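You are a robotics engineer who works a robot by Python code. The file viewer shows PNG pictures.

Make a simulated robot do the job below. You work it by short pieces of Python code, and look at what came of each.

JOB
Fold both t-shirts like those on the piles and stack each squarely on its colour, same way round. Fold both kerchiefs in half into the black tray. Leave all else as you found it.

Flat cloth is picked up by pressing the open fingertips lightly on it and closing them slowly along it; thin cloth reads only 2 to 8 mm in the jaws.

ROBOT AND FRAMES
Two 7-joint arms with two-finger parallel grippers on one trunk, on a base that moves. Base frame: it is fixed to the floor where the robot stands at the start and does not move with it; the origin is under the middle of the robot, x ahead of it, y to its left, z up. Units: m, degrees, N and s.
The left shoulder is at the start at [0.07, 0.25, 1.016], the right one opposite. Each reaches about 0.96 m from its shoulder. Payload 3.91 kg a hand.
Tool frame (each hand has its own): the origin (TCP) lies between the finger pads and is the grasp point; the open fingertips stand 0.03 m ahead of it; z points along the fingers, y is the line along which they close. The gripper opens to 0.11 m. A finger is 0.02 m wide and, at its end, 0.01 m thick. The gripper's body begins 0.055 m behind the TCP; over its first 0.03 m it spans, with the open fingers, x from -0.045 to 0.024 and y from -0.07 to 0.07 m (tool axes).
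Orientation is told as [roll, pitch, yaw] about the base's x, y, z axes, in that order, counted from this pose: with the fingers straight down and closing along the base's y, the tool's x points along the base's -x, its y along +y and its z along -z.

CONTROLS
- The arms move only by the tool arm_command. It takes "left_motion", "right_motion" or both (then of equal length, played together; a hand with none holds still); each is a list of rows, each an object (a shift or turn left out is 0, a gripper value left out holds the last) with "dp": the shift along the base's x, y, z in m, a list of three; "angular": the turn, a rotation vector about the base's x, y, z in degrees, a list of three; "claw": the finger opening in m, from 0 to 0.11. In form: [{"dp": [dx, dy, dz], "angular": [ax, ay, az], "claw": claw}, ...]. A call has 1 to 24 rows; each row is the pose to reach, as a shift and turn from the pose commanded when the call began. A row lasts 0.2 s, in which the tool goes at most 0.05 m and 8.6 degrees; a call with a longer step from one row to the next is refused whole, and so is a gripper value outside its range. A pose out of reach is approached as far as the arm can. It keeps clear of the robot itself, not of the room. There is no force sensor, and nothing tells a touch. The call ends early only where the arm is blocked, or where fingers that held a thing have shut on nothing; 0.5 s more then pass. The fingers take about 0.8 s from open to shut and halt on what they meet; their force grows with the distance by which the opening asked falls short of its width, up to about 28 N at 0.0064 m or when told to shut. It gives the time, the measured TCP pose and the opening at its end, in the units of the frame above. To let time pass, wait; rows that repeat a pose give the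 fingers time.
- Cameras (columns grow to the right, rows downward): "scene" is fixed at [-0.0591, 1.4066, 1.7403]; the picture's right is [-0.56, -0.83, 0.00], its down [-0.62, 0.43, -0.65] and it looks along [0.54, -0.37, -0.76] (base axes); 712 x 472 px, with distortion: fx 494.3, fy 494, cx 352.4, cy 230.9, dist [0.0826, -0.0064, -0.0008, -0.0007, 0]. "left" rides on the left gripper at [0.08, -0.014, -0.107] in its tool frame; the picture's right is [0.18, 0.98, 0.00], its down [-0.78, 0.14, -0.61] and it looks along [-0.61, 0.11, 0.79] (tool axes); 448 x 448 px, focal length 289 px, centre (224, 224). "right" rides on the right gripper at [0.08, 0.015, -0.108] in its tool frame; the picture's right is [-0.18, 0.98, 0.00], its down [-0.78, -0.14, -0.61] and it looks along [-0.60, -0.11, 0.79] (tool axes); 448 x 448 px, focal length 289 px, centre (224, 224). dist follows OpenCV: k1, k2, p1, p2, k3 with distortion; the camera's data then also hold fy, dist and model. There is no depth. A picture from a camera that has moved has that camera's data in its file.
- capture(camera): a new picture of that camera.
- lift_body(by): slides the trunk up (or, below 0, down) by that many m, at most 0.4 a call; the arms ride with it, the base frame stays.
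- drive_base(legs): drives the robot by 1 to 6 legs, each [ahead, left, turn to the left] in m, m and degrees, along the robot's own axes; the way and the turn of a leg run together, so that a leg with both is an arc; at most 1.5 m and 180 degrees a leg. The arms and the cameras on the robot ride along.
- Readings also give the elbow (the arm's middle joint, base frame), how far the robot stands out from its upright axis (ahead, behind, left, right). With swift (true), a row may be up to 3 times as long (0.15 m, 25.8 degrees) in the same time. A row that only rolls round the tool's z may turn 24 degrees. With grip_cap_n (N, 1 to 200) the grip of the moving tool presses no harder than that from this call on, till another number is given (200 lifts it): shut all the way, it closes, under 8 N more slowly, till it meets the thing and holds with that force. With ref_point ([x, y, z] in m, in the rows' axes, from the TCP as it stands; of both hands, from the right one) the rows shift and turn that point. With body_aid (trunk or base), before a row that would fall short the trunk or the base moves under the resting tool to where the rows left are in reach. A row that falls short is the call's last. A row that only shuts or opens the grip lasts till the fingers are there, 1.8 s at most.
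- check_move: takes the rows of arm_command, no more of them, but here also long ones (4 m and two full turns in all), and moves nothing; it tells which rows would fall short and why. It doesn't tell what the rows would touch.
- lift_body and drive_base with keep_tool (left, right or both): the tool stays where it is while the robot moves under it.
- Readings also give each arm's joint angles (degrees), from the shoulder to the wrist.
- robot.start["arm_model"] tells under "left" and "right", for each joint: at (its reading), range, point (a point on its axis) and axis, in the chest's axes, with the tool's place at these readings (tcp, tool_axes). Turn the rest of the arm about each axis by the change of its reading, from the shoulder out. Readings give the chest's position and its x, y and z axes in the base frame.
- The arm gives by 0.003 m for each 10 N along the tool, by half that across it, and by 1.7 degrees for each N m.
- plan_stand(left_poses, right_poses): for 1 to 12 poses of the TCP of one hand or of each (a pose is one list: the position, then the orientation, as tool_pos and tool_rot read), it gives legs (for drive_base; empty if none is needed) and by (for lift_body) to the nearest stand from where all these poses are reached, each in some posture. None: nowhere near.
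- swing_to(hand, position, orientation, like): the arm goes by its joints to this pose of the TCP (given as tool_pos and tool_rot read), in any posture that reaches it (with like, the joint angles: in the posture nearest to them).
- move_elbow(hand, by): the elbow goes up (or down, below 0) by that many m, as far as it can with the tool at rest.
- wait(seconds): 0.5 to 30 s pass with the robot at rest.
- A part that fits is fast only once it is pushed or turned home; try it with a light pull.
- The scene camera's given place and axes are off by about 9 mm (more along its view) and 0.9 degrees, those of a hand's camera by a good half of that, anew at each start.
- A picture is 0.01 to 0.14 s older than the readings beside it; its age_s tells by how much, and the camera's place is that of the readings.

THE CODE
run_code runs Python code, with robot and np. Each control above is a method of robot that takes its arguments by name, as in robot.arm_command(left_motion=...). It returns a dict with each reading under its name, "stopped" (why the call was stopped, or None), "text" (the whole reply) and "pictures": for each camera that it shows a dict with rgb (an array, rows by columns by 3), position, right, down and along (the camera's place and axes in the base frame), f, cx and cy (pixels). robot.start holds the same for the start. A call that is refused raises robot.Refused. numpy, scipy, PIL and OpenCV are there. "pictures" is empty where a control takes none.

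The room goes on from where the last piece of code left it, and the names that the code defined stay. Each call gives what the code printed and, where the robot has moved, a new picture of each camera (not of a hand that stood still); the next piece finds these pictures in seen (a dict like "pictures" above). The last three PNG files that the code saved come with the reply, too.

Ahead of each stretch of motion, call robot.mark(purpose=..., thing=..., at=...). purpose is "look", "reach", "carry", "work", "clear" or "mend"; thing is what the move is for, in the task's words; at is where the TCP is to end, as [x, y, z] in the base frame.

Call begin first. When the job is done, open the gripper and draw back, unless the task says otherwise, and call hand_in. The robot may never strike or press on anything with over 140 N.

Request:
begin()

```text
The code runs in /workdir/runs/start0.
t: 0.0
left_tool_pos: [0.4081, 0.5405, 1.0166]
left_tool_rot: [-0.4, 0.3, -0.1]
left_gripper_width: 0.1102
left_joint angles: [16.7, 111.7, -3.8, 108.5, 114.6, -96.0, 15.8]
left_elbow: [0.0469, 0.6221, 1.1631]
right_tool_pos: [0.5811, 0.003, 0.9868]
right_tool_rot: [0.0, 0.0, -0.4]
right_gripper_width: 0.1102
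right_joint angles: [106.6, 16.0, -88.4, 86.4, -74.5, 96.8, -107.9]
right_elbow: [0.4439, -0.3412, 1.1279]
trunk travel left (down, up): [-0.451, 0.489]
robot x, y, heading: [0.0003, -0.0, 0.0]
stands out: [0.63, 0.29, 0.7, 0.4]
chest position: [0.0031, 0.0017, 1.0162]
chest axes: [[1.0, 0.0001, -0.0032], [-0.0001, 1.0, -0.0018], [0.0032, 0.0018, 1.0]]
at 0 s; pictures: scene, right, left
```

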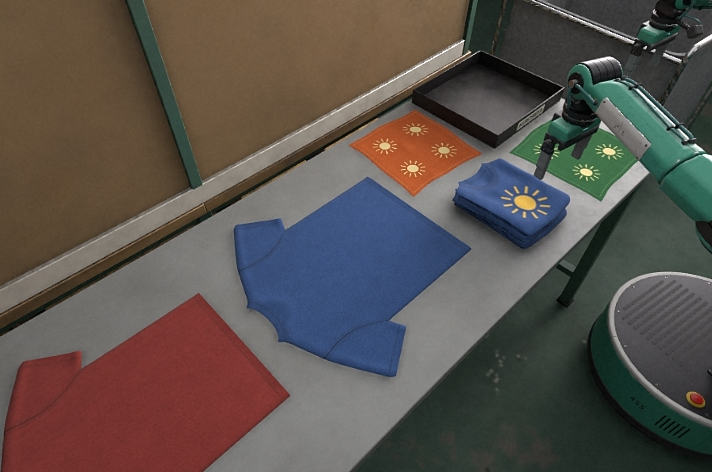

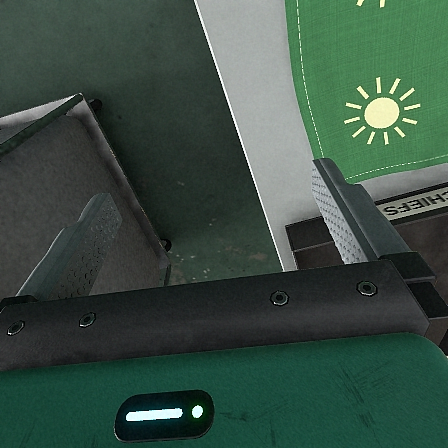

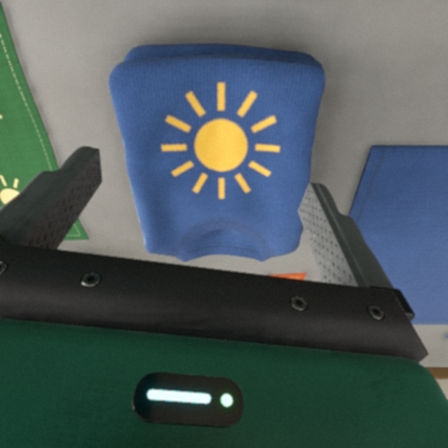

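```python
import json, cv2
from PIL import Image
s=robot.start
print(s.keys())
for k,v in s.items():
    if k not in('pictures','text'): print(k, v)
for c,p in s['pictures'].items():
    print(c,{k:v for k,v in p.items() if k!='rgb'})
Image.fromarray(s['pictures']['scene']['rgb']).resize((712*2,472*2),Image.LANCZOS).save('scene0.png')
import os; print(os.getcwd(), os.listdir('.'))
```

```text
dict_keys(['stopped', 'text', 't', 'left_tool_pos', 'left_tool_rot', 'left_gripper_width', 'left_joint angles', 'left_elbow', 'right_tool_pos', 'right_tool_rot', 'right_gripper_width', 'right_joint angles', 'right_elbow', 'trunk travel left (down, up)', 'robot x, y, heading', 'stands out', 'chest position', 'chest axes', 'pictures', 'arm_model'])
stopped None
t 0.0
left_tool_pos [0.4081, 0.5405, 1.0166]
left_tool_rot [-0.4, 0.3, -0.1]
left_gripper_width 0.1102
left_joint angles [16.7, 111.7, -3.8, 108.5, 114.6, -96.0, 15.8]
left_elbow [0.0469, 0.6221, 1.1631]
right_tool_pos [0.5811, 0.003, 0.9868]
right_tool_rot [0.0, 0.0, -0.4]
right_gripper_width 0.1102
right_joint angles [106.6, 16.0, -88.4, 86.4, -74.5, 96.8, -107.9]
right_elbow [0.4439, -0.3412, 1.1279]
trunk travel left (down, up) [-0.451, 0.489]
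robot x, y, heading [0.0003, -0.0, 0.0]
stands out [0.63, 0.29, 0.7, 0.4]
chest position [0.0031, 0.0017, 1.0162]
chest axes [[1.0, 0.0001, -0.0032], [-0.0001, 1.0, -0.0018], [0.0032, 0.0018, 1.0]]
arm_model {'left': {'at': [16.71, 111.72, -3.83, 108.46, 114.57, -96.01, 15.75], 'range': [[-66.0, 170.0], [-23.0, 147.0], [-147.0, 147.0], [2.0, 144.0], [-164.0, 164.0], [-115.0, 115.0], [-172.0, 172.0]], 'point': [[0.0668, 0.1726, 0.0008], [0.0668, 0.2482, 0.001], [0.0539, 0.3596, 0.0437], [0.0432, 0.6201, 0.1479], [0.1606, 0.6057, 0.1686], [0.4013, 0.5376, 0.1953], [0.4013, 0.5374, 0.1403]], 'axis': [[0.0, -1.0, -0.0018], [0.9568, -0.0005, 0.2906], [0.1076, -0.9284, -0.3557], [0.2055, 0.3708, -0.9057], [-0.9567, 0.2709, -0.1061], [-0.2728, -0.9621, 0.0033], [-0.0005, 0.0036, 1.0]], 'slides': [False, False, False, False, False, False, False], 'tcp': [0.4014, 0.5369, 0.0053], 'tool_axes': [[-1.0, 0.0014, -0.0005], [0.0014, 1.0, -0.0036], [0.0005, -0.0036, -1.0]]}, 'right': {'at': [106.6, 15.99, -88.42, 86.43, -74.45, 96.85, -107.94], 'range': [[-66.0, 170.0], [-23.0, 147.0], [-147.0, 147.0], [2.0, 144.0], [-164.0, 164.0], [-115.0, 115.0], [-172.0, 172.0]], 'point': [[0.0668, -0.1762, 0.0002], [0.0668, -0.2518, 0.0001], [0.1772, -0.2849, 0.0334], [0.44, -0.343, 0.1131], [0.4951, -0.2382, 0.1332], [0.5737, -0.0013, 0.1646], [0.574, -0.001, 0.1096]], 'axis': [[0.0, -1.0, -0.0018], [0.2887, 0.0017, -0.9574], [0.9204, -0.276, 0.2771], [-0.2959, -0.0282, 0.9548], [0.3126, 0.9417, 0.1247], [-0.9489, 0.3155, -0.004], [0.0056, 0.0039, -1.0]], 'slides': [False, False, False, False, False, False, False], 'tcp': [0.5748, -0.0005, -0.0254], 'tool_axes': [[-1.0, 0.0079, -0.0055], [0.0078, 1.0, 0.004], [0.0056, 0.0039, -1.0]]}}
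scene {'position': array([-0.0591,  1.4066,  1.7403]), 'right': array([-0.5627, -0.8267,  0.    ]), 'down': array([-0.625 ,  0.4255, -0.6544]), 'along': array([ 0.541 , -0.3683, -0.7561]), 'f': 494.3, 'cx': 352.4, 'cy': 230.9, 'fy': 494.0, 'dist': array([ 0.0826, -0.0064, -0.0008, -0.0007,  0.    ]), 'model': 'radial', 'age_s': 0.112}
right {'position': array([0.5012, 0.0186, 1.0931]), 'right': array([ 1.860e-01,  9.826e-01, -8.000e-04]), 'down': array([ 0.7746, -0.1462,  0.6153]), 'along': array([ 0.6046, -0.115 , -0.7882]), 'f': 289.3, 'cx': 224.0, 'cy': 224.0, 'age_s': 0.134}
left {'position': array([0.3284, 0.5264, 1.1243]), 'right': array([-0.1767,  0.9842, -0.0074]), 'down': array([0.7791, 0.1444, 0.6101]), 'along': array([ 0.6016,  0.102 , -0.7923]), 'f': 289.3, 'cx': 224.0, 'cy': 224.0, 'age_s': 0.115}
/workdir/runs/start0 ['now.json', '.link', '.new', '.mark', '.shown', 'scene0.png', 'printed.txt', 'pics']
at 0 s; pictures: scene0.png
```

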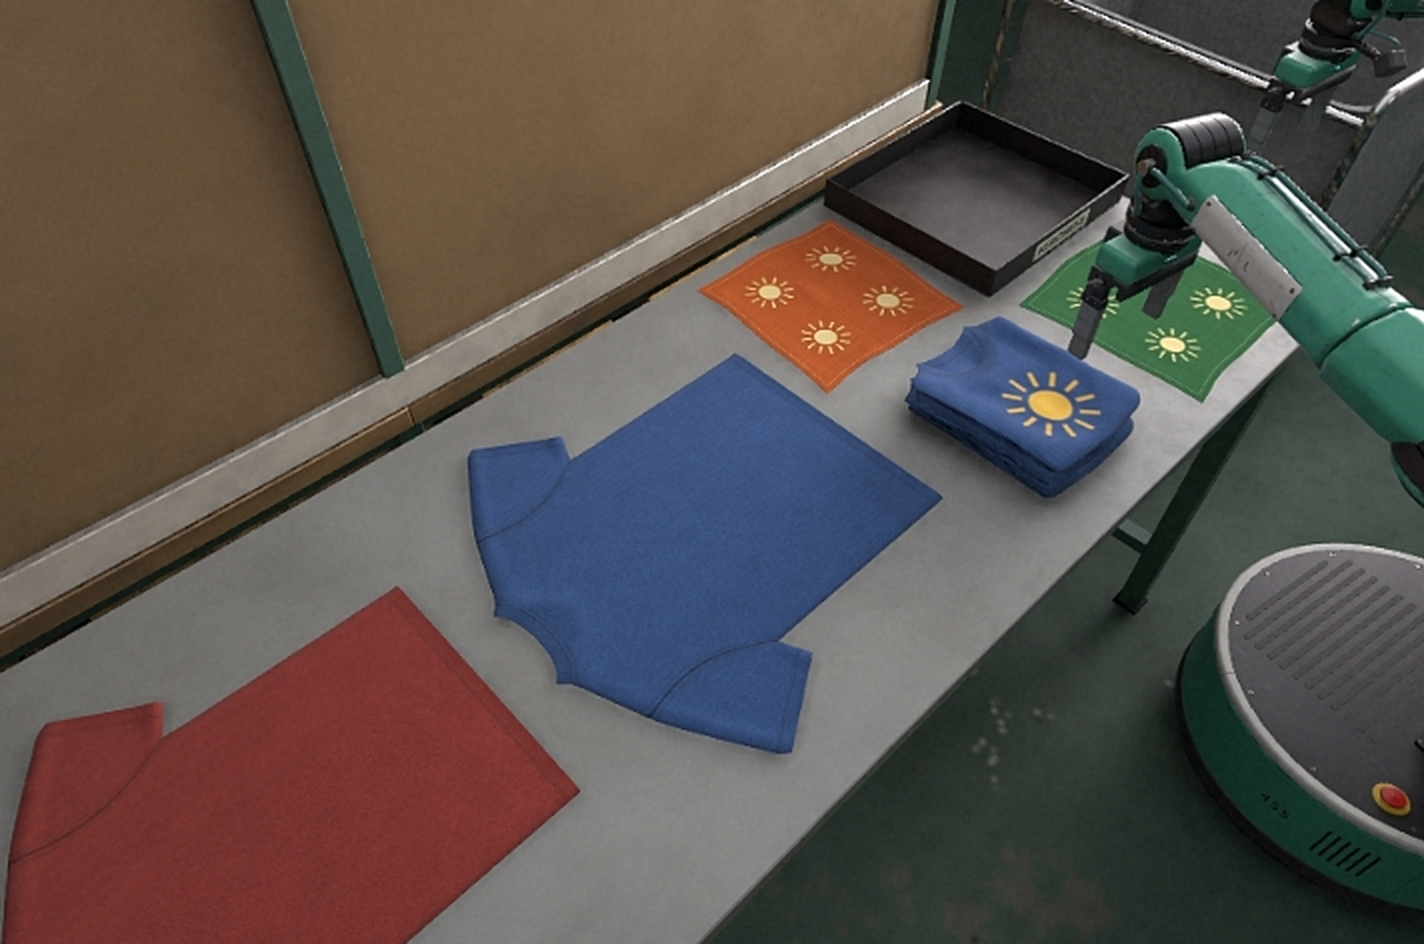

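```python
def ray(p,u,v):
    if 'dist' in p and p.get('dist') is not None:
        K=np.array([[p['f'],0,p['cx']],[0,p.get('fy',p['f']),p['cy']],[0,0,1]])
        x,y=cv2.undistortPoints(np.array([[[u,v]]],float),K,np.array(p['dist'],float))[0,0]
    else:
        x,y=(u-p['cx'])/p['f'],(v-p['cy'])/p['f']
    d=np.array(p['right'])*x+np.array(p['down'])*y+np.array(p['along'])
    return np.array(p['position'],float),d/np.linalg.norm(d)
def onz(p,u,v,z):
    o,d=ray(p,u,v); return o+d*(z-o[2])/d[2]
def tri(*obs):
    A=np.zeros((3,3));b=np.zeros(3);rs=[]
    for p,u,v in obs:
        o,d=ray(p,u,v);M=np.eye(3)-np.outer(d,d);A+=M;b+=M@o;rs.append((o,M))
    X=np.linalg.solve(A,b)
    return X.round(4),[round(float(np.linalg.norm(M@(X-o))),4) for o,M in rs]
def proj(p,X):
    X=np.atleast_2d(X)-np.array(p['position'])
    z=X@p['along'];x=X@p['right']/z;y=X@p['down']/z
    if p.get('dist') is not None:
        k1,k2,p1,p2,k3=p['dist'];r2=x*x+y*y;g=1+k1*r2+k2*r2*r2+k3*r2**3
        x,y=x*g+2*p1*x*y+p2*(r2+2*x*x),y*g+p1*(r2+2*y*y)+2*p2*x*y
    return np.stack([x*p['f']+p['cx'],y*p.get('fy',p['f'])+p['cy']],-1),z
def ortho(p,z,x0,x1,y0,y1,res=0.001,name=None,grid=0.05):
    # up = +x, left = +y
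    xs=np.arange(x1,x0,-res);ys=np.arange(y1,y0,-res)
    XX,YY=np.meshgrid(xs,ys,indexing='ij')
    uv,d=proj(p,np.stack([XX.ravel(),YY.ravel(),np.full(XX.size,z)],-1))
    uv[d<=0]=-100
    m=uv.reshape(XX.shape+(2,)).astype(np.float32)
    im=cv2.remap(np.ascontiguousarray(p['rgb']),m[...,0],m[...,1],cv2.INTER_CUBIC)
    raw=im.copy()
    if grid:
        ov=im.copy()
        for x in np.arange(np.ceil(x0/grid)*grid,x1,grid):
            r=int(round((x1-x)/res));cv2.line(ov,(0,r),(im.shape[1],r),(255,255,255),1)
        for y in np.arange(np.ceil(y0/grid)*grid,y1,grid):
            c=int(round((y1-y)/res));cv2.line(ov,(c,0),(c,im.shape[0]),(255,255,255),1)
        im=cv2.addWeighted(ov,0.25,im,0.75,0)
        for x in np.arange(np.ceil(x0/grid)*grid,x1,grid):
            r=int(round((x1-x)/res));cv2.putText(im,'%.2f'%x,(0,r-2),0,0.4,(255,255,0),1)
        for y in np.arange(np.ceil(y0/grid)*grid,y1,grid):
            c=int(round((y1-y)/res));cv2.putText(im,'%.2f'%y,(c-14,10),0,0.35,(255,255,0),1)
    if name: Image.fromarray(im).save(name)
    return raw
S0,L0,R0=[s['pictures'][k] for k in('scene','left','right')]
print('hem',tri((L0,371,146),(S0,470.5,248.5)))
print('green',tri((L0,88,239),(S0,510,152)))
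print('sun',tri((L0,221,146),(S0,525.5,202.5)))
print('orange',tri((L0,306,274),(S0,414,196)))
Image.fromarray(L0['rgb']).resize((896,896),Image.LANCZOS).save('l0.png')
Image.fromarray(R0['rgb']).resize((896,896),Image.LANCZOS).save('r0.png')
Image.fromarray(S0['rgb'][120:270,430:600]).resize((170*7,150*7),Image.LANCZOS).save('s0c.png')
```

```text
hem (array([0.4271, 0.7262, 0.7778]), [0.0098, 0.0098])
green (array([0.6286, 0.3795, 0.7915]), [0.0139, 0.0139])
sun (array([0.438 , 0.5413, 0.8276]), [0.0116, 0.0116])
orange (array([0.6498, 0.724 , 0.7842]), [0.0125, 0.0125])
at 0 s; pictures: l0.png, r0.png, s0c.png
```

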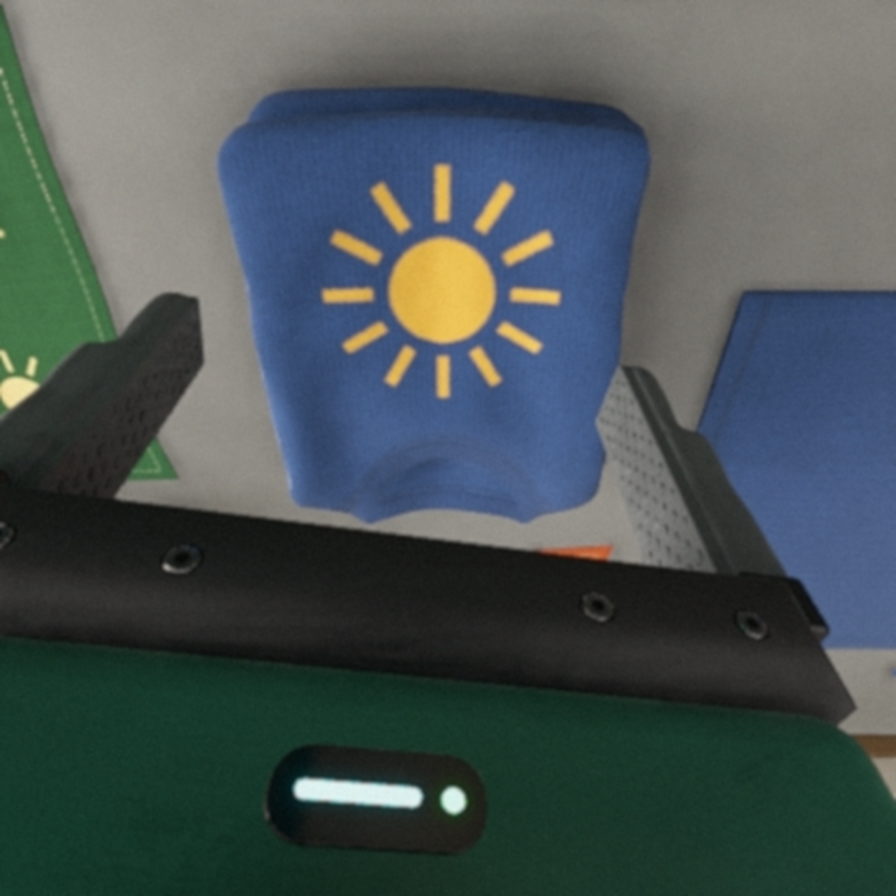

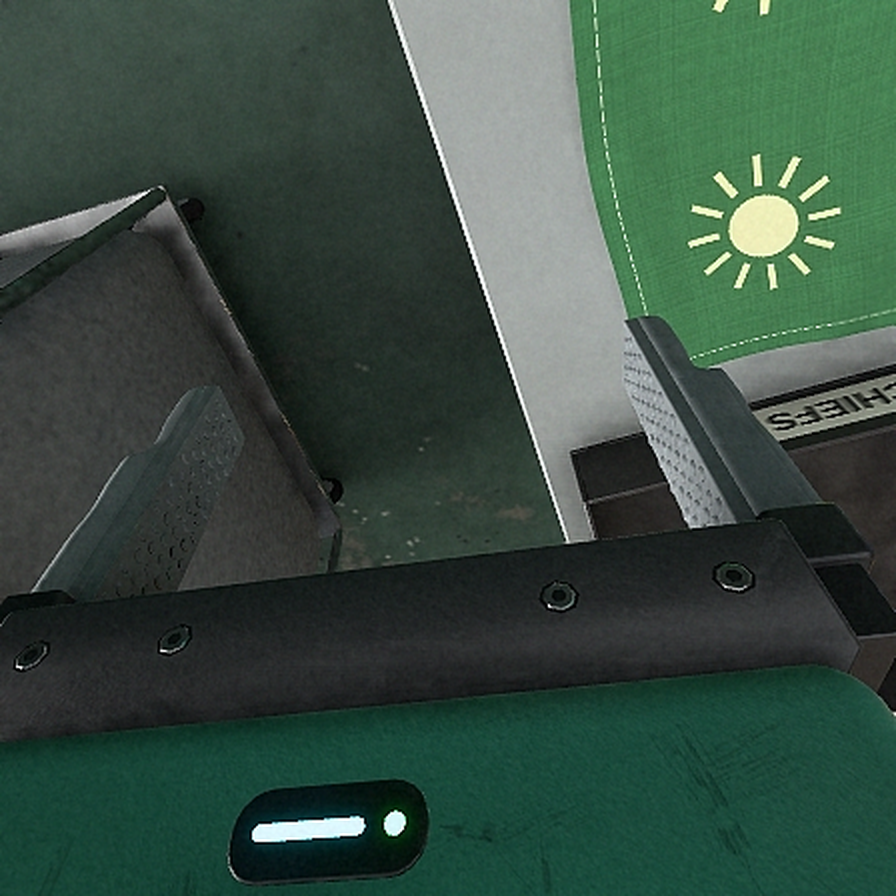

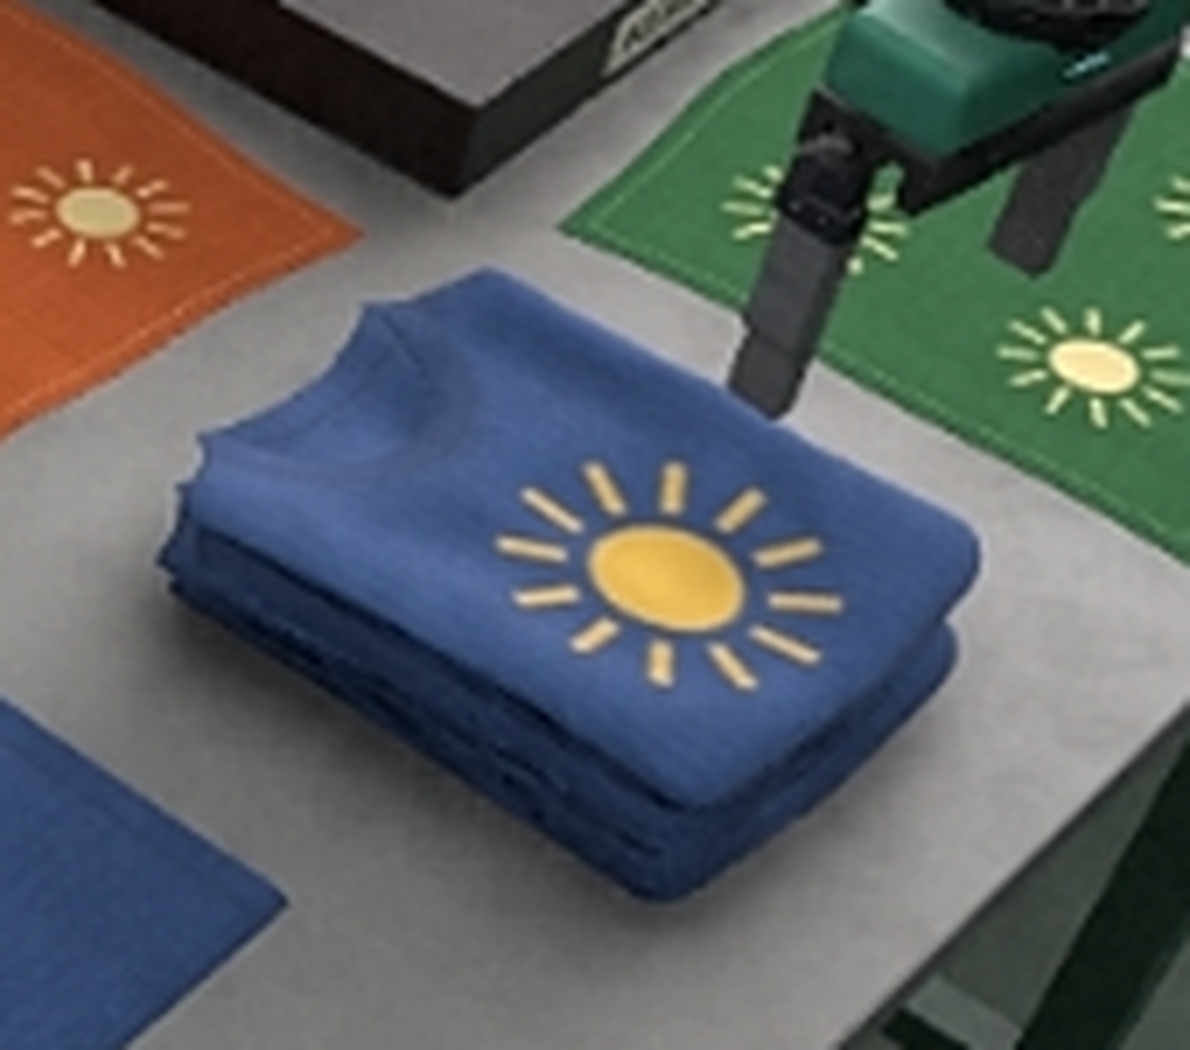

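```python
ortho(S0,0.78,0.15,1.05,-0.05,1.95,res=0.00125,name='o_scene.png')
ortho(L0,0.78,0.2,0.9,0.2,1.0,res=0.001,name='o_left.png')
ortho(R0,0.78,0.35,0.9,-0.1,0.4,res=0.001,name='o_right.png');
```

```text
at 0 s; pictures: o_scene.png, o_left.png, o_right.png
```

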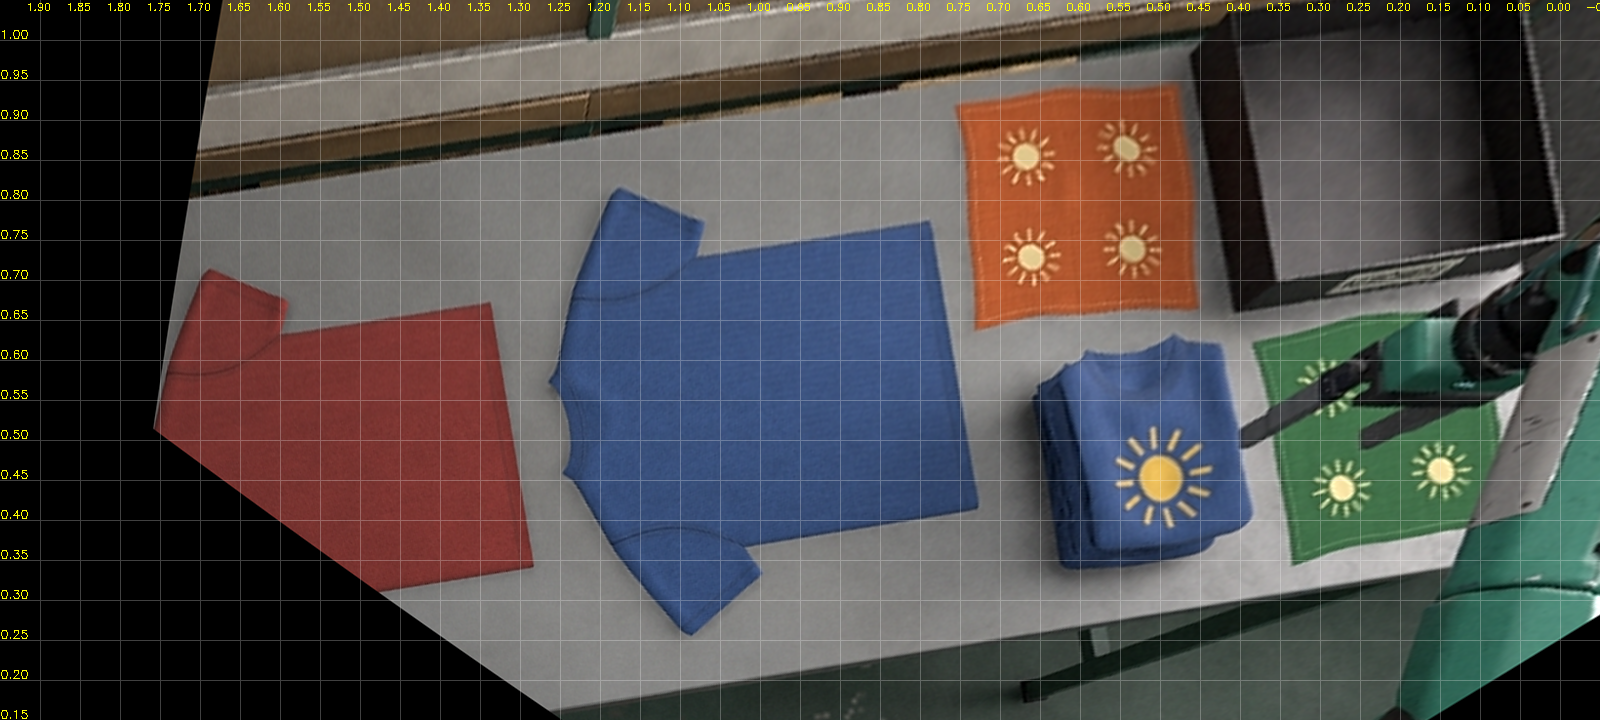

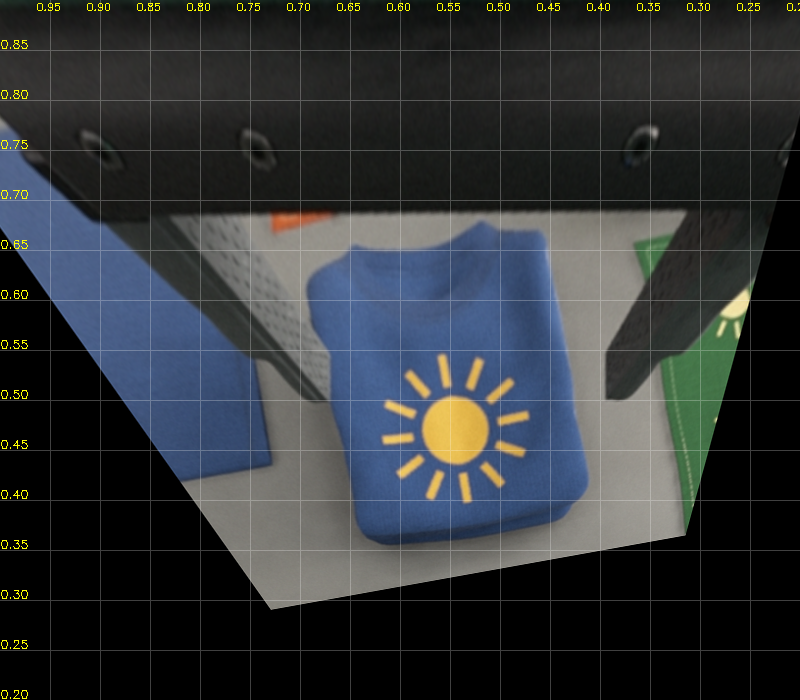

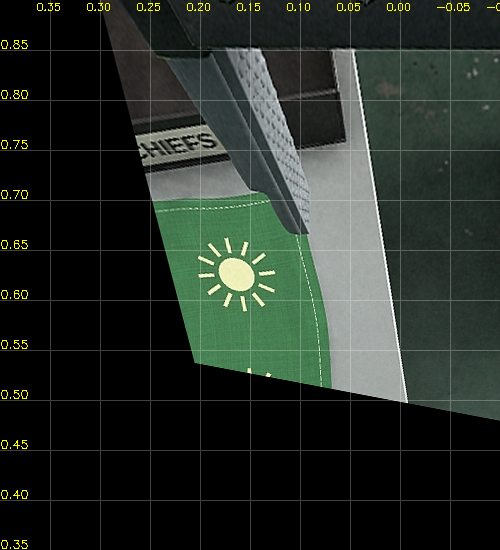

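```python
from scipy.spatial.transform import Rotation as Rot
from scipy.optimize import least_squares
TH=np.radians(9.0)
U=np.array([np.cos(TH),np.sin(TH),0]);V=np.array([-np.sin(TH),np.cos(TH),0]);Z=np.array([0,0,1.])
def uv(X): X=np.asarray(X); return np.stack([X@U,X@V,X[...,2]],-1).round(4)
def W(u,v,z): return u*U+v*V+z*Z
for n,(a,b,z) in dict(foot=(565,304,0),edge1=(352,470,.78),edge2=(500,320,.78),edge3=(640,183,.78),back1=(0,337,.78),back2=(410,98,.78),hemN=(470.5,248.5,.78),hemF=(367.5,177,.78),bar=(560,268,.15)).items():
    print(n,uv(onz(S0,a,b,z)))
for X in [(0.28,0,0.25),(0.2,0,0.3),(0.1,0,0.3),(0.1,0.1,0.3),(0.15,0.1,0.5),(0.2,0.1,0.7),(0.15,0.1,0.8),(0.2,0.2,0.8)]:
    print(X,proj(S0,np.array(X))[0].round())
im=S0['rgb'].copy()
for z in (0.0,0.1,0.2,0.3):
    a=np.linspace(0,2*np.pi,200);P=np.stack([0.29*np.cos(a),0.29*np.sin(a),0*a+z],-1)
    for q in proj(S0,P)[0]: cv2.circle(im,(int(q[0]),int(q[1])),0,(255,255,0),-1)
Image.fromarray(im[100:,480:]).resize((232*3,372*3),Image.LANCZOS).save('base.png')
R_DOWN=np.diag([-1.,1,-1])
def rmat(rpy): return Rot.from_euler('xyz',rpy,degrees=True).as_matrix()@R_DOWN
def rpy(R): return Rot.from_matrix(R@R_DOWN.T).as_euler('xyz',degrees=True)
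AM=s['arm_model']
def fk(h,q):
    m=AM[h];R=np.eye(3);t=np.zeros(3);pts=[]
    for i in range(7):
        p=np.array(m['point'][i]);a=np.array(m['axis'][i]);a=a/np.linalg.norm(a)
        pts.append(R@p+t)
        Ri=Rot.from_rotvec(a*np.radians(q[i]-m['at'][i])).as_matrix()
        t=R@(p-Ri@p)+t;R=R@Ri
    return R@np.array(m['tcp'])+t,R@np.array(m['tool_axes']).T,np.array(pts)
print(fk('left',AM['left']['at'])[0])
for h in('left','right'):
    P=np.array(AM[h]['point']);print(np.linalg.norm(P[3]-P[1]),np.linalg.norm(P[5]-P[3]),np.linalg.norm(np.array(AM[h]['tcp'])-P[5]))
def pose(u,v,z,tilt=0,yaw=0):
    R=Rot.from_rotvec(V*np.radians(-tilt)).as_matrix()@rmat([0,0,9+yaw])
    return list(W(u,v,z))+list(rpy(R))
print(pose(1,1,1,30), rmat(pose(1,1,1,30)[3:])[:,2])
r=robot.plan_stand(left_poses=[pose(0.98,1.0,0.81),pose(0.66,1.0,0.82,45),pose(0.47,1.0,0.81),pose(0.78,1.0,0.82,-30)],right_poses=[pose(0.89,0.68,0.81),pose(0.75,0.68,0.82,45),pose(0.55,0.68,0.81),pose(0.7,0.68,0.82,-30)])
print(r)
```

```text
foot [0.3786 0.0058 0.    ]
edge1 [0.3552 1.2173 0.78  ]
edge2 [0.3546 0.7701 0.78  ]
edge3 [0.3552 0.1394 0.78  ]
back1 [1.0578 1.5679 0.78  ]
back2 [1.0611 0.2901 0.78  ]
hemN [0.5241 0.6551 0.78  ]
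hemF [0.885  0.6594 0.78  ]
bar [ 0.4619 -0.0083  0.15  ]
(0.28, 0, 0.25) [[621. 276.]]
(0.2, 0, 0.3) [[648. 284.]]
(0.1, 0, 0.3) [[676. 304.]]
(0.1, 0.1, 0.3) [[657. 319.]]
(0.15, 0.1, 0.5) [[672. 272.]]
(0.2, 0.1, 0.7) [[692. 217.]]
(0.15, 0.1, 0.8) [[732. 203.]]
(0.2, 0.2, 0.8) [[688. 207.]]
[0.4014 0.5369 0.0053]
0.40055733671972604 0.370524789993868 0.19000131578491766
0.4004555905465673 0.3705223744930932 0.1900048683586818
[np.float64(0.8312538755549069), np.float64(1.1441228056353687), np.float64(1.0), np.float64(0.0), np.float64(-29.999999999999993), np.float64(9.0)] [ 0.49384417  0.07821723 -0.8660254 ]
{'stopped': None, 'text': 'legs: [[0.3, 0.525, 0.0], [0.0, 0.0, 15.0]]\nby: 0.1', 'legs': [[0.3, 0.525, 0.0], [0.0, 0.0, 15.0]], 'by': 0.1, 'pictures': {}}
at 0 s; pictures: scene, base.png
```

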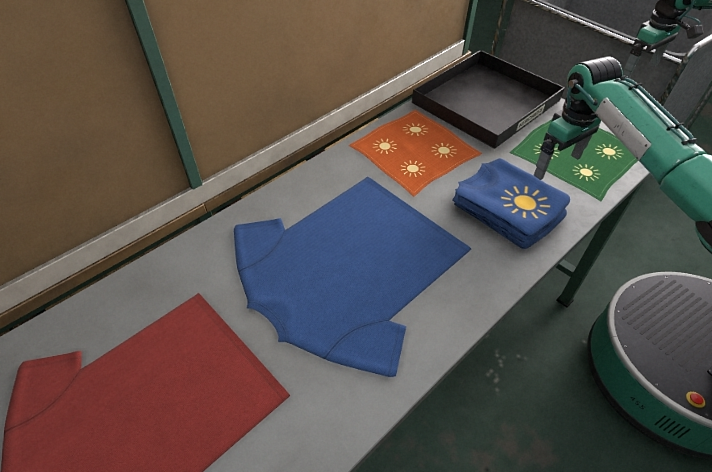

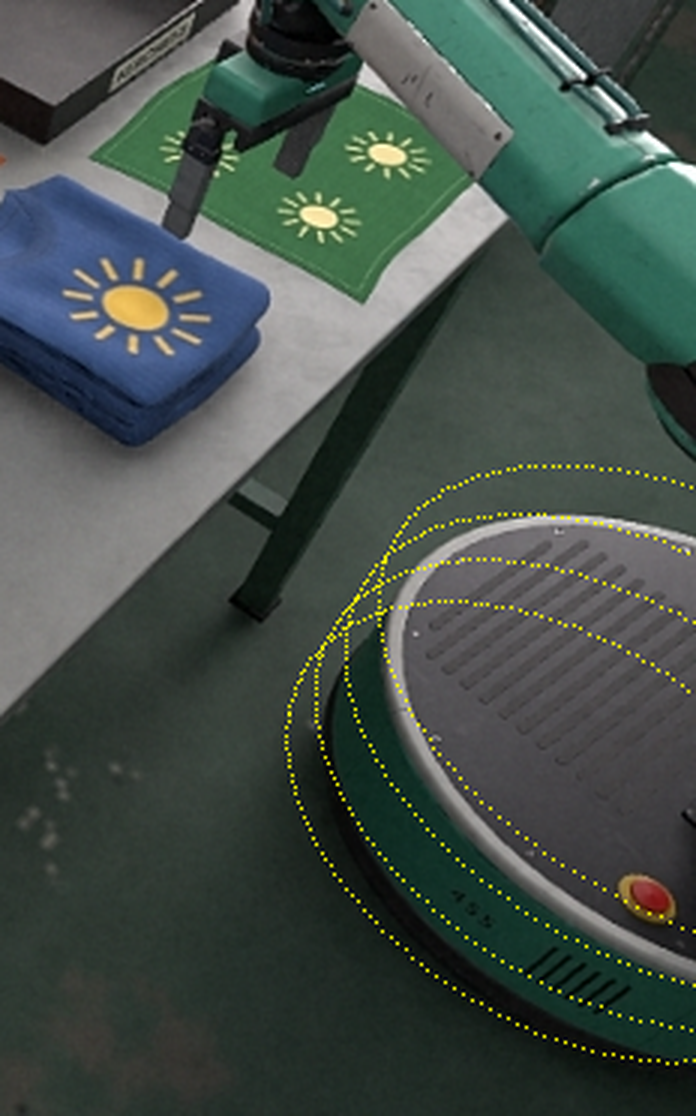

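```python
def ik(h,p,R,chest,hd,q0,w=0.02):
    Rc=Rot.from_euler('z',hd,degrees=True).as_matrix()
    pl=Rc.T@(np.array(p)-chest);Rl=Rc.T@R
    rg=np.array(AM[h]['range']);mid=rg.mean(1);hf=(rg[:,1]-rg[:,0])/2
    def f(q):
        a,B,P=fk(h,q)
        return np.r_[(a-pl)*100,Rot.from_matrix(B@Rl.T).as_rotvec()*20,w*((q-mid)/hf)**5*5,0.0003*(q-q0)]
    r=least_squares(f,np.clip(q0,rg[:,0]+.1,rg[:,1]-.1),bounds=(rg[:,0],rg[:,1]),max_nfev=60)
    a,B,P=fk(h,r.x)
    return r.x,np.linalg.norm(a-pl),np.degrees(np.linalg.norm(Rot.from_matrix(B@Rl.T).as_rotvec())),np.min(hf-abs(r.x-mid)),Rc@P[3]+chest
def test(h,poses,ub,vb,dz,hd=0,q0=None,verbose=True):
    q=np.array(AM[h]['at'] if q0 is None else q0);out=[]
    for P in poses:
        q,e,ea,m,el=ik(h,P[:3],rmat(P[3:]),W(ub,vb,1.016+dz),9+hd,q)
        out.append((e,ea,m))
        if verbose: print(h[0],uv(np.array(P[:3])),q.round(),'err %.3f %.1f margin %.0f'%(e,ea,m),'elb',uv(el).round(2))
    return out
nearL=[pose(0.48,0.99,0.81,25),pose(0.61,0.99,0.91,-5),pose(0.77,0.99,0.82,-40)]
nearR=[pose(0.54,0.68,0.81,25),pose(0.61,0.68,0.86,-5),pose(0.70,0.68,0.82,-40)]
farL=[pose(0.96,0.99,0.81,0),pose(0.82,0.99,0.91,20),pose(0.66,0.99,0.83,40)]
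farR=[pose(0.89,0.68,0.81,0),pose(0.82,0.68,0.86,20),pose(0.73,0.68,0.82,40)]
for ub,dz in[(0.05,0.1),(0.1,0.25),(0.2,0.25),(0.22,0.2)]:
    print(ub,dz)
    test('left',nearL+farL,ub,0.83,dz);test('right',nearR+farR,ub,0.83,dz)
ortho(S0,0.0,0.0,0.6,0.4,1.4,res=0.002,name='floor.png',grid=0.1);
```

```text
0.05 0.1
l [0.48 0.99 0.81] [ 50.  46. -74. 136.  36. -96.  81.] err 0.000 0.0 margin 8 elb [0.34 1.35 0.93]
l [0.61 0.99 0.91] [ 94.  38. -99. 102.  97. -86.  63.] err 0.000 0.0 margin 29 elb [0.44 1.31 1.14]
l [0.77 0.99 0.82] [  80.   -4. -101.    6.  106. -115.   11.] err 0.014 3.4 margin 0 elb [0.51 1.03 1.04]
l [0.96 0.99 0.81] [ 82.  -3. -97.   6.  95. -69.   9.] err 0.047 11.9 margin 4 elb [0.51 1.04 1.06]
l [0.82 0.99 0.91] [ 88.  27. -92.  72.  75. -73.  48.] err 0.000 0.0 margin 42 elb [0.48 1.24 1.11]
l [0.66 0.99 0.83] [ 71.  43. -89. 114.  33. -75.  80.] err 0.000 0.0 margin 30 elb [0.41 1.33 1.02]
r [0.54 0.68 0.81] [  82.   43. -105.  127. -133.   78.  -88.] err 0.000 0.0 margin 17 elb [0.42 0.32 1.07]
r [0.61 0.68 0.86] [  90.   36. -101.  100.  -87.   82. -116.] err 0.000 0.0 margin 33 elb [0.45 0.36 1.12]
r [0.7  0.68 0.82] [  87.   11. -115.   44.  -54.  105. -150.] err 0.000 0.0 margin 10 elb [0.51 0.52 1.08]
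r [0.89 0.68 0.81] [  82.   -5.  -98.    6.  -84.   79. -169.] err 0.009 2.5 margin 3 elb [0.51 0.63 1.06]
r [0.82 0.68 0.86] [  87.   25.  -98.   71. -105.   67. -129.] err 0.000 0.0 margin 43 elb [0.49 0.43 1.1 ]
r [0.73 0.68 0.82] [  85.   35. -106.  100. -140.   62.  -96.] err 0.000 0.0 margin 24 elb [0.45 0.36 1.08]
0.1 0.25
l [0.48 0.99 0.81] [ 12.  41. -59. 127.   8. -86.  66.] err 0.000 0.0 margin 17 elb [0.24 1.33 0.96]
l [0.61 0.99 0.91] [ 60.  39. -77. 106.  71. -92.  64.] err 0.000 0.0 margin 23 elb [0.45 1.32 1.11]
l [0.77 0.99 0.82] [  67.   -4.  -90.    6.   93. -105.   10.] err 0.011 2.8 margin 4 elb [0.53 1.03 1.12]
l [0.96 0.99 0.81] [ 70.  -3. -81.   6.  78. -61.  10.] err 0.041 9.7 margin 4 elb [0.54 1.04 1.13]
l [0.82 0.99 0.91] [ 69.  29. -84.  79.  57. -70.  53.] err 0.000 0.0 margin 45 elb [0.5  1.26 1.14]
l [0.66 0.99 0.83] [ 44.  40. -81. 109.  11. -70.  79.] err 0.000 0.0 margin 35 elb [0.39 1.32 1.04]
r [0.54 0.68 0.81] [  65.   40. -112.  120. -155.   72.  -80.] err 0.000 0.0 margin 9 elb [0.45 0.34 1.12]
r [0.61 0.68 0.86] [  71.   37.  -99.  102. -104.   76. -112.] err 0.000 0.0 margin 39 elb [0.48 0.36 1.16]
r [0.7  0.68 0.82] [  71.   13. -106.   44.  -68.   97. -150.] err 0.000 0.0 margin 18 elb [0.54 0.51 1.13]
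r [0.89 0.68 0.81] [  70.   -5.  -94.    6.  -90.   69. -169.] err 0.003 0.9 margin 3 elb [0.54 0.63 1.13]
r [0.82 0.68 0.86] [  75.   26. -101.   74. -117.   59. -121.] err 0.000 0.0 margin 46 elb [0.52 0.42 1.17]
r [0.73 0.68 0.82] [  72.   32. -113.   96. -158.   57.  -82.] err 0.000 0.0 margin 6 elb [0.5  0.38 1.15]
0.2 0.25
l [0.48 0.99 0.81] [-14.  36. -47. 136.  -9. -86.  57.] err 0.000 0.0 margin 8 elb [0.2  1.3  0.94]
l [0.61 0.99 0.91] [ 56.  44. -79. 122.  67. -92.  76.] err 0.000 0.0 margin 22 elb [0.52 1.34 1.1 ]
l [0.77 0.99 0.82] [  71.   19. -105.   56.  111.  -95.   35.] err 0.000 0.0 margin 20 elb [0.63 1.19 1.14]
l [0.96 0.99 0.81] [ 69.  10. -91.  34.  82. -71.  26.] err 0.000 0.0 margin 32 elb [0.64 1.12 1.12]
l [0.82 0.99 0.91] [ 69.  38. -88. 100.  53. -73.  67.] err 0.000 0.0 margin 42 elb [0.57 1.31 1.15]
l [0.66 0.99 0.83] [ 38.  45. -84. 122.   2. -77.  86.] err 0.000 0.0 margin 22 elb [0.45 1.35 1.03]
r [0.54 0.68 0.81] [  65.   37. -124.  131. -164.   81.  -65.] err 0.000 0.0 margin 0 elb [0.56 0.35 1.12]
r [0.61 0.68 0.86] [  68.   41. -101.  118. -112.   77. -100.] err 0.000 0.0 margin 26 elb [0.56 0.33 1.15]
r [0.7  0.68 0.82] [  70.   25. -105.   74.  -71.   90. -134.] err 0.000 0.0 margin 25 elb [0.61 0.43 1.14]
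r [0.89 0.68 0.81] [  71.   20.  -98.   61.  -99.   69. -137.] err 0.000 0.0 margin 35 elb [0.63 0.46 1.14]
r [0.82 0.68 0.86] [  73.   34. -102.   95. -127.   64. -106.] err 0.000 0.0 margin 37 elb [0.59 0.37 1.17]
r [0.73 0.68 0.82] [  81.   30. -132.  112. -164.   65.  -60.] err 0.000 0.0 margin 0 elb [0.62 0.39 1.2 ]
0.22 0.2
l [0.48 0.99 0.81] [  0.  43. -64. 144.  -6. -96.  70.] err 0.002 0.2 margin 0 elb [0.3  1.34 0.91]
l [0.61 0.99 0.91] [ 68.  46. -87. 129.  75. -90.  82.] err 0.000 0.0 margin 15 elb [0.56 1.35 1.11]
l [0.77 0.99 0.82] [  76.   24. -107.   68.  115.  -94.   41.] err 0.000 0.0 margin 21 elb [0.65 1.22 1.12]
l [0.96 0.99 0.81] [ 73.  17. -93.  51.  83. -74.  35.] err 0.000 0.0 margin 40 elb [0.66 1.18 1.11]
l [0.82 0.99 0.91] [ 76.  40. -92. 106.  58. -75.  71.] err 0.000 0.0 margin 38 elb [0.6  1.32 1.14]
l [0.66 0.99 0.83] [ 45.  47. -89. 131.   6. -84.  89.] err 0.000 0.0 margin 13 elb [0.49 1.36 1.01]
r [0.54 0.68 0.81] [  67.   38. -122.  139. -161.   87.  -65.] err 0.000 0.0 margin 3 elb [0.58 0.34 1.08]
r [0.61 0.68 0.86] [  74.   43. -102.  125. -108.   79.  -95.] err 0.000 0.0 margin 19 elb [0.58 0.32 1.13]
r [0.7  0.68 0.82] [  75.   29. -106.   84.  -68.   89. -128.] err 0.000 0.0 margin 26 elb [0.63 0.4  1.12]
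r [0.89 0.68 0.81] [  75.   25.  -99.   71.  -98.   72. -131.] err 0.000 0.0 margin 41 elb [0.65 0.43 1.12]
r [0.82 0.68 0.86] [  77.   37. -101.  103. -124.   69. -104.] err 0.000 0.0 margin 40 elb [0.61 0.35 1.14]
r [0.73 0.68 0.82] [  75.   38. -117.  120. -163.   73.  -73.] err 0.000 0.0 margin 1 elb [0.6  0.35 1.12]
at 0 s; pictures: floor.png
```

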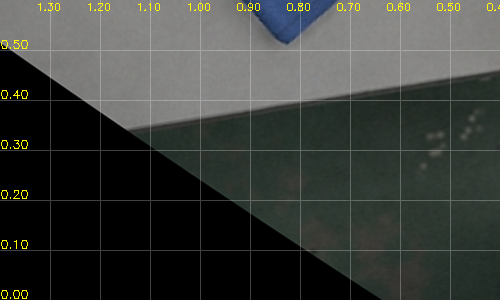

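```python
LOG=[]
def show(r):
    global last
    last=r
    print('t',r['t'],'stopped',r['stopped'])
    for h in('left','right'):
        print(' ',h,uv(np.array(r[h+'_tool_pos'])),r[h+'_tool_rot'],'w',r[h+'_gripper_width'],r[h+'_joint angles'])
    b=r['robot x, y, heading'];print('  base',uv(np.array([b[0],b[1],0]))[:2],b[2],'chest z',r['chest position'][2])
def leg_to(u,v,hd,frm=None):
    b=frm if frm is not None else last['robot x, y, heading']
    d=W(u,v,0)[:2]-np.array(b[:2]);dth=hd+9-b[2];a=np.radians(b[2]+dth/2)
    k=1/np.sinc(np.radians(dth/2)/np.pi)
    return [float(k*(np.cos(a)*d[0]+np.sin(a)*d[1])),float(k*(-np.sin(a)*d[0]+np.cos(a)*d[1])),float(dth)]
VIEWS={'L0':L0,'R0':R0,'S0':S0}
robot.mark(purpose='reach',thing='blue t-shirt',at=list(W(0.48,0.99,0.81)))
show(robot.lift_body(by=0.22))
VIEWS['L1']=robot.capture(camera='left')['pictures']['left']
VIEWS['R1']=robot.capture(camera='right')['pictures']['right']
VIEWS['S1']=robot.capture(camera='scene')['pictures']['scene']
ST={'0':s,'1':last}
lg=leg_to(0.18,0.83,0);print(lg)
show(robot.drive_base(legs=[lg]));ST['2']=last
for k in('L1','R1','S1'): Image.fromarray(VIEWS[k]['rgb']).save(k+'.png')
```

```text
t 3.2 stopped None
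  left [0.4884 0.4698 1.2354] [-0.5, 0.4, -0.1] w 0.1102 [16.6, 111.8, -3.9, 108.5, 114.7, -95.9, 15.7]
  right [ 0.5753 -0.0884  1.2059] [0.0, 0.1, -0.5] w 0.1102 [106.6, 16.1, -88.5, 86.5, -74.4, 96.8, -108.0]
  base [ 0.0003 -0.    ] 0.0 chest z 1.2353
[0.11414230708588978, 0.8424534075601725, 9.0]
t 7.9 stopped None
  left [0.5895 1.3545 1.2369] [-0.4, 0.4, 8.9] w 0.1102 [16.6, 111.9, -3.8, 108.5, 114.8, -96.0, 15.8]
  right [0.7631 0.8172 1.2065] [0.0, 0.1, 8.6] w 0.1102 [106.7, 16.1, -88.5, 86.5, -74.3, 96.9, -107.9]
  base [0.1828 0.8167] 9.0 chest z 1.2356
at 8 s; pictures: scene, right, left, L1.png, R1.png, S1.png
```

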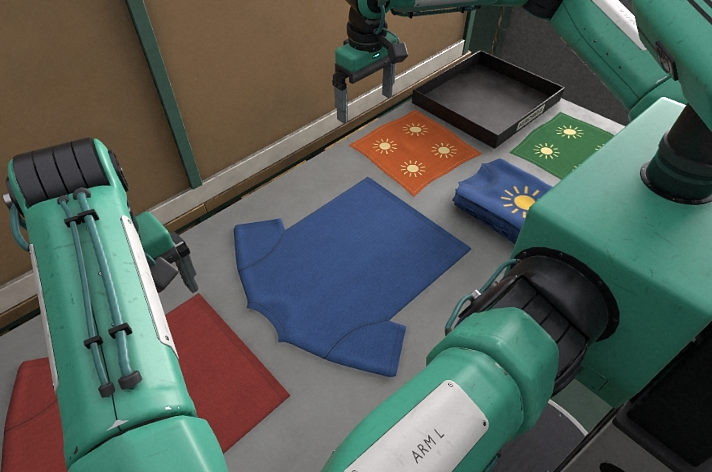

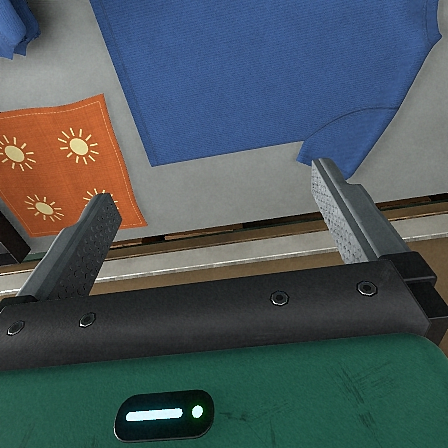

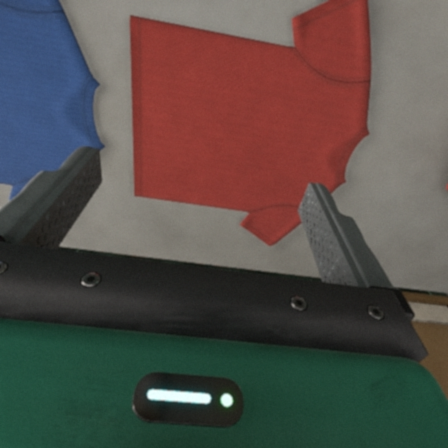

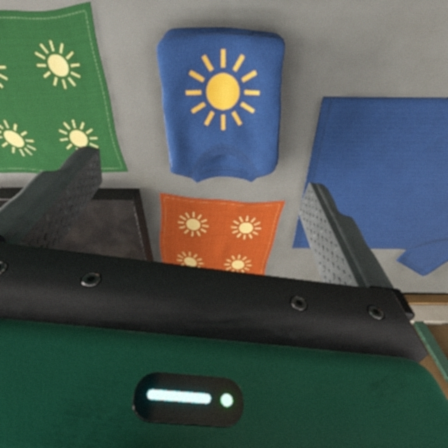

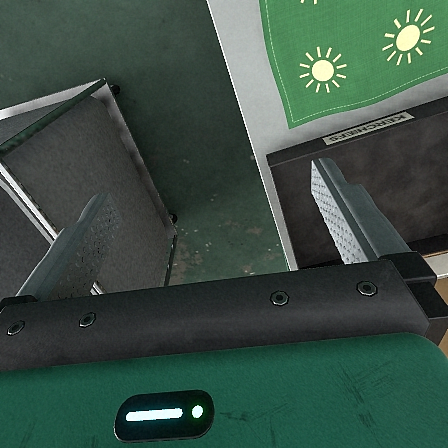

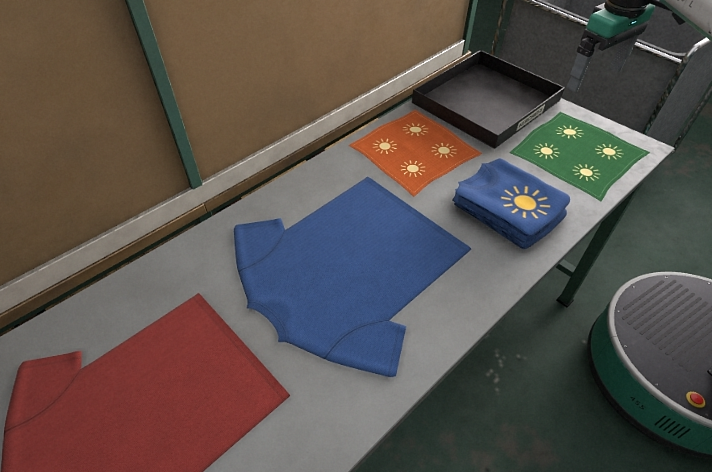

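```python
VIEWS['L2']=seen['left'];VIEWS['R2']=seen['right'];VIEWS['S2']=seen['scene']
def big(p,name,box=None,k=3):
    im=p['rgb']
    x0,y0,x1,y1=box if box else (0,0,im.shape[1],im.shape[0])
    c=np.array(Image.fromarray(im[y0:y1,x0:x1]).resize(((x1-x0)*k,(y1-y0)*k),Image.LANCZOS))
    st=20
    for x in range(-(-x0//st)*st,x1,st):
        X=int((x-x0+.5)*k);cv2.line(c,(X,0),(X,6),(255,255,0),1);cv2.putText(c,str(x),(X-10,17),0,0.35,(255,255,0),1)
    for y in range(-(-y0//st)*st,y1,st):
        Y=int((y-y0+.5)*k);cv2.line(c,(0,Y),(6,Y),(255,255,0),1);cv2.putText(c,str(y),(8,Y+4),0,0.35,(255,255,0),1)
    Image.fromarray(c).save(name)
big(VIEWS['L1'],'a.png',(0,0,448,300));big(VIEWS['L2'],'b.png',(0,0,448,300));big(VIEWS['R2'],'c.png',(0,0,448,300))
def suns(p):
    im=p['rgb'].astype(int)
    m=((im[...,0]>150)&(im[...,1]>140)&(im[...,0]-im[...,2]>35)).astype(np.uint8)
    m=cv2.morphologyEx(m,cv2.MORPH_OPEN,np.ones((4,4),np.uint8) if p['rgb'].shape[1]==448 else np.ones((3,3),np.uint8),anchor=(-1,-1)) if 0 else cv2.morphologyEx(m,cv2.MORPH_OPEN,np.ones((5,5),np.uint8) if p['rgb'].shape[1]==448 else np.ones((3,3),np.uint8))
    n,l,st,c=cv2.connectedComponentsWithStats(m)
    return [(c[i].round(1).tolist(),int(st[i,4])) for i in range(1,n) if st[i,4]>25]
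for k in('S1','L0','L1','R0','R1','R2'): print(k,suns(VIEWS[k]))
```

```text
S1 [([415.0, 129.0], 43), ([569.5, 131.5], 59), ([384.5, 145.7], 60), ([443.4, 149.8], 57), ([546.0, 150.4], 67), ([608.6, 151.0], 69), ([412.2, 168.0], 68), ([585.7, 171.9], 70), ([524.8, 202.1], 243)]
L0 [([221.0, 96.0], 187), ([246.8, 103.2], 191), ([195.1, 104.1], 149), ([263.7, 123.5], 161), ([178.6, 123.8], 129), ([220.7, 144.9], 2147), ([173.5, 147.3], 130), ([267.1, 147.6], 146), ([259.1, 168.3], 112), ([183.5, 167.5], 50), ([199.5, 182.9], 95), ([240.6, 180.4], 75), ([221.5, 188.0], 112), ([7.4, 194.8], 188)]
L1 [([57.8, 64.7], 356), ([223.0, 60.5], 30), ([222.5, 91.1], 977), ([193.0, 92.0], 65), ([250.0, 92.0], 45), ([13.3, 138.3], 247), ([78.3, 138.0], 247), ([193.0, 224.0], 122), ([245.5, 227.6], 149), ([190.1, 261.3], 76), ([237.5, 264.1], 100)]
R0 [([381.3, 112.5], 763)]
R1 [([407.5, 37.7], 404), ([322.4, 70.1], 310)]
R2 [([78.5, 146.3], 228), ([14.2, 153.2], 222), ([44.0, 208.0], 129)]
at 8 s; pictures: a.png, b.png, c.png
```

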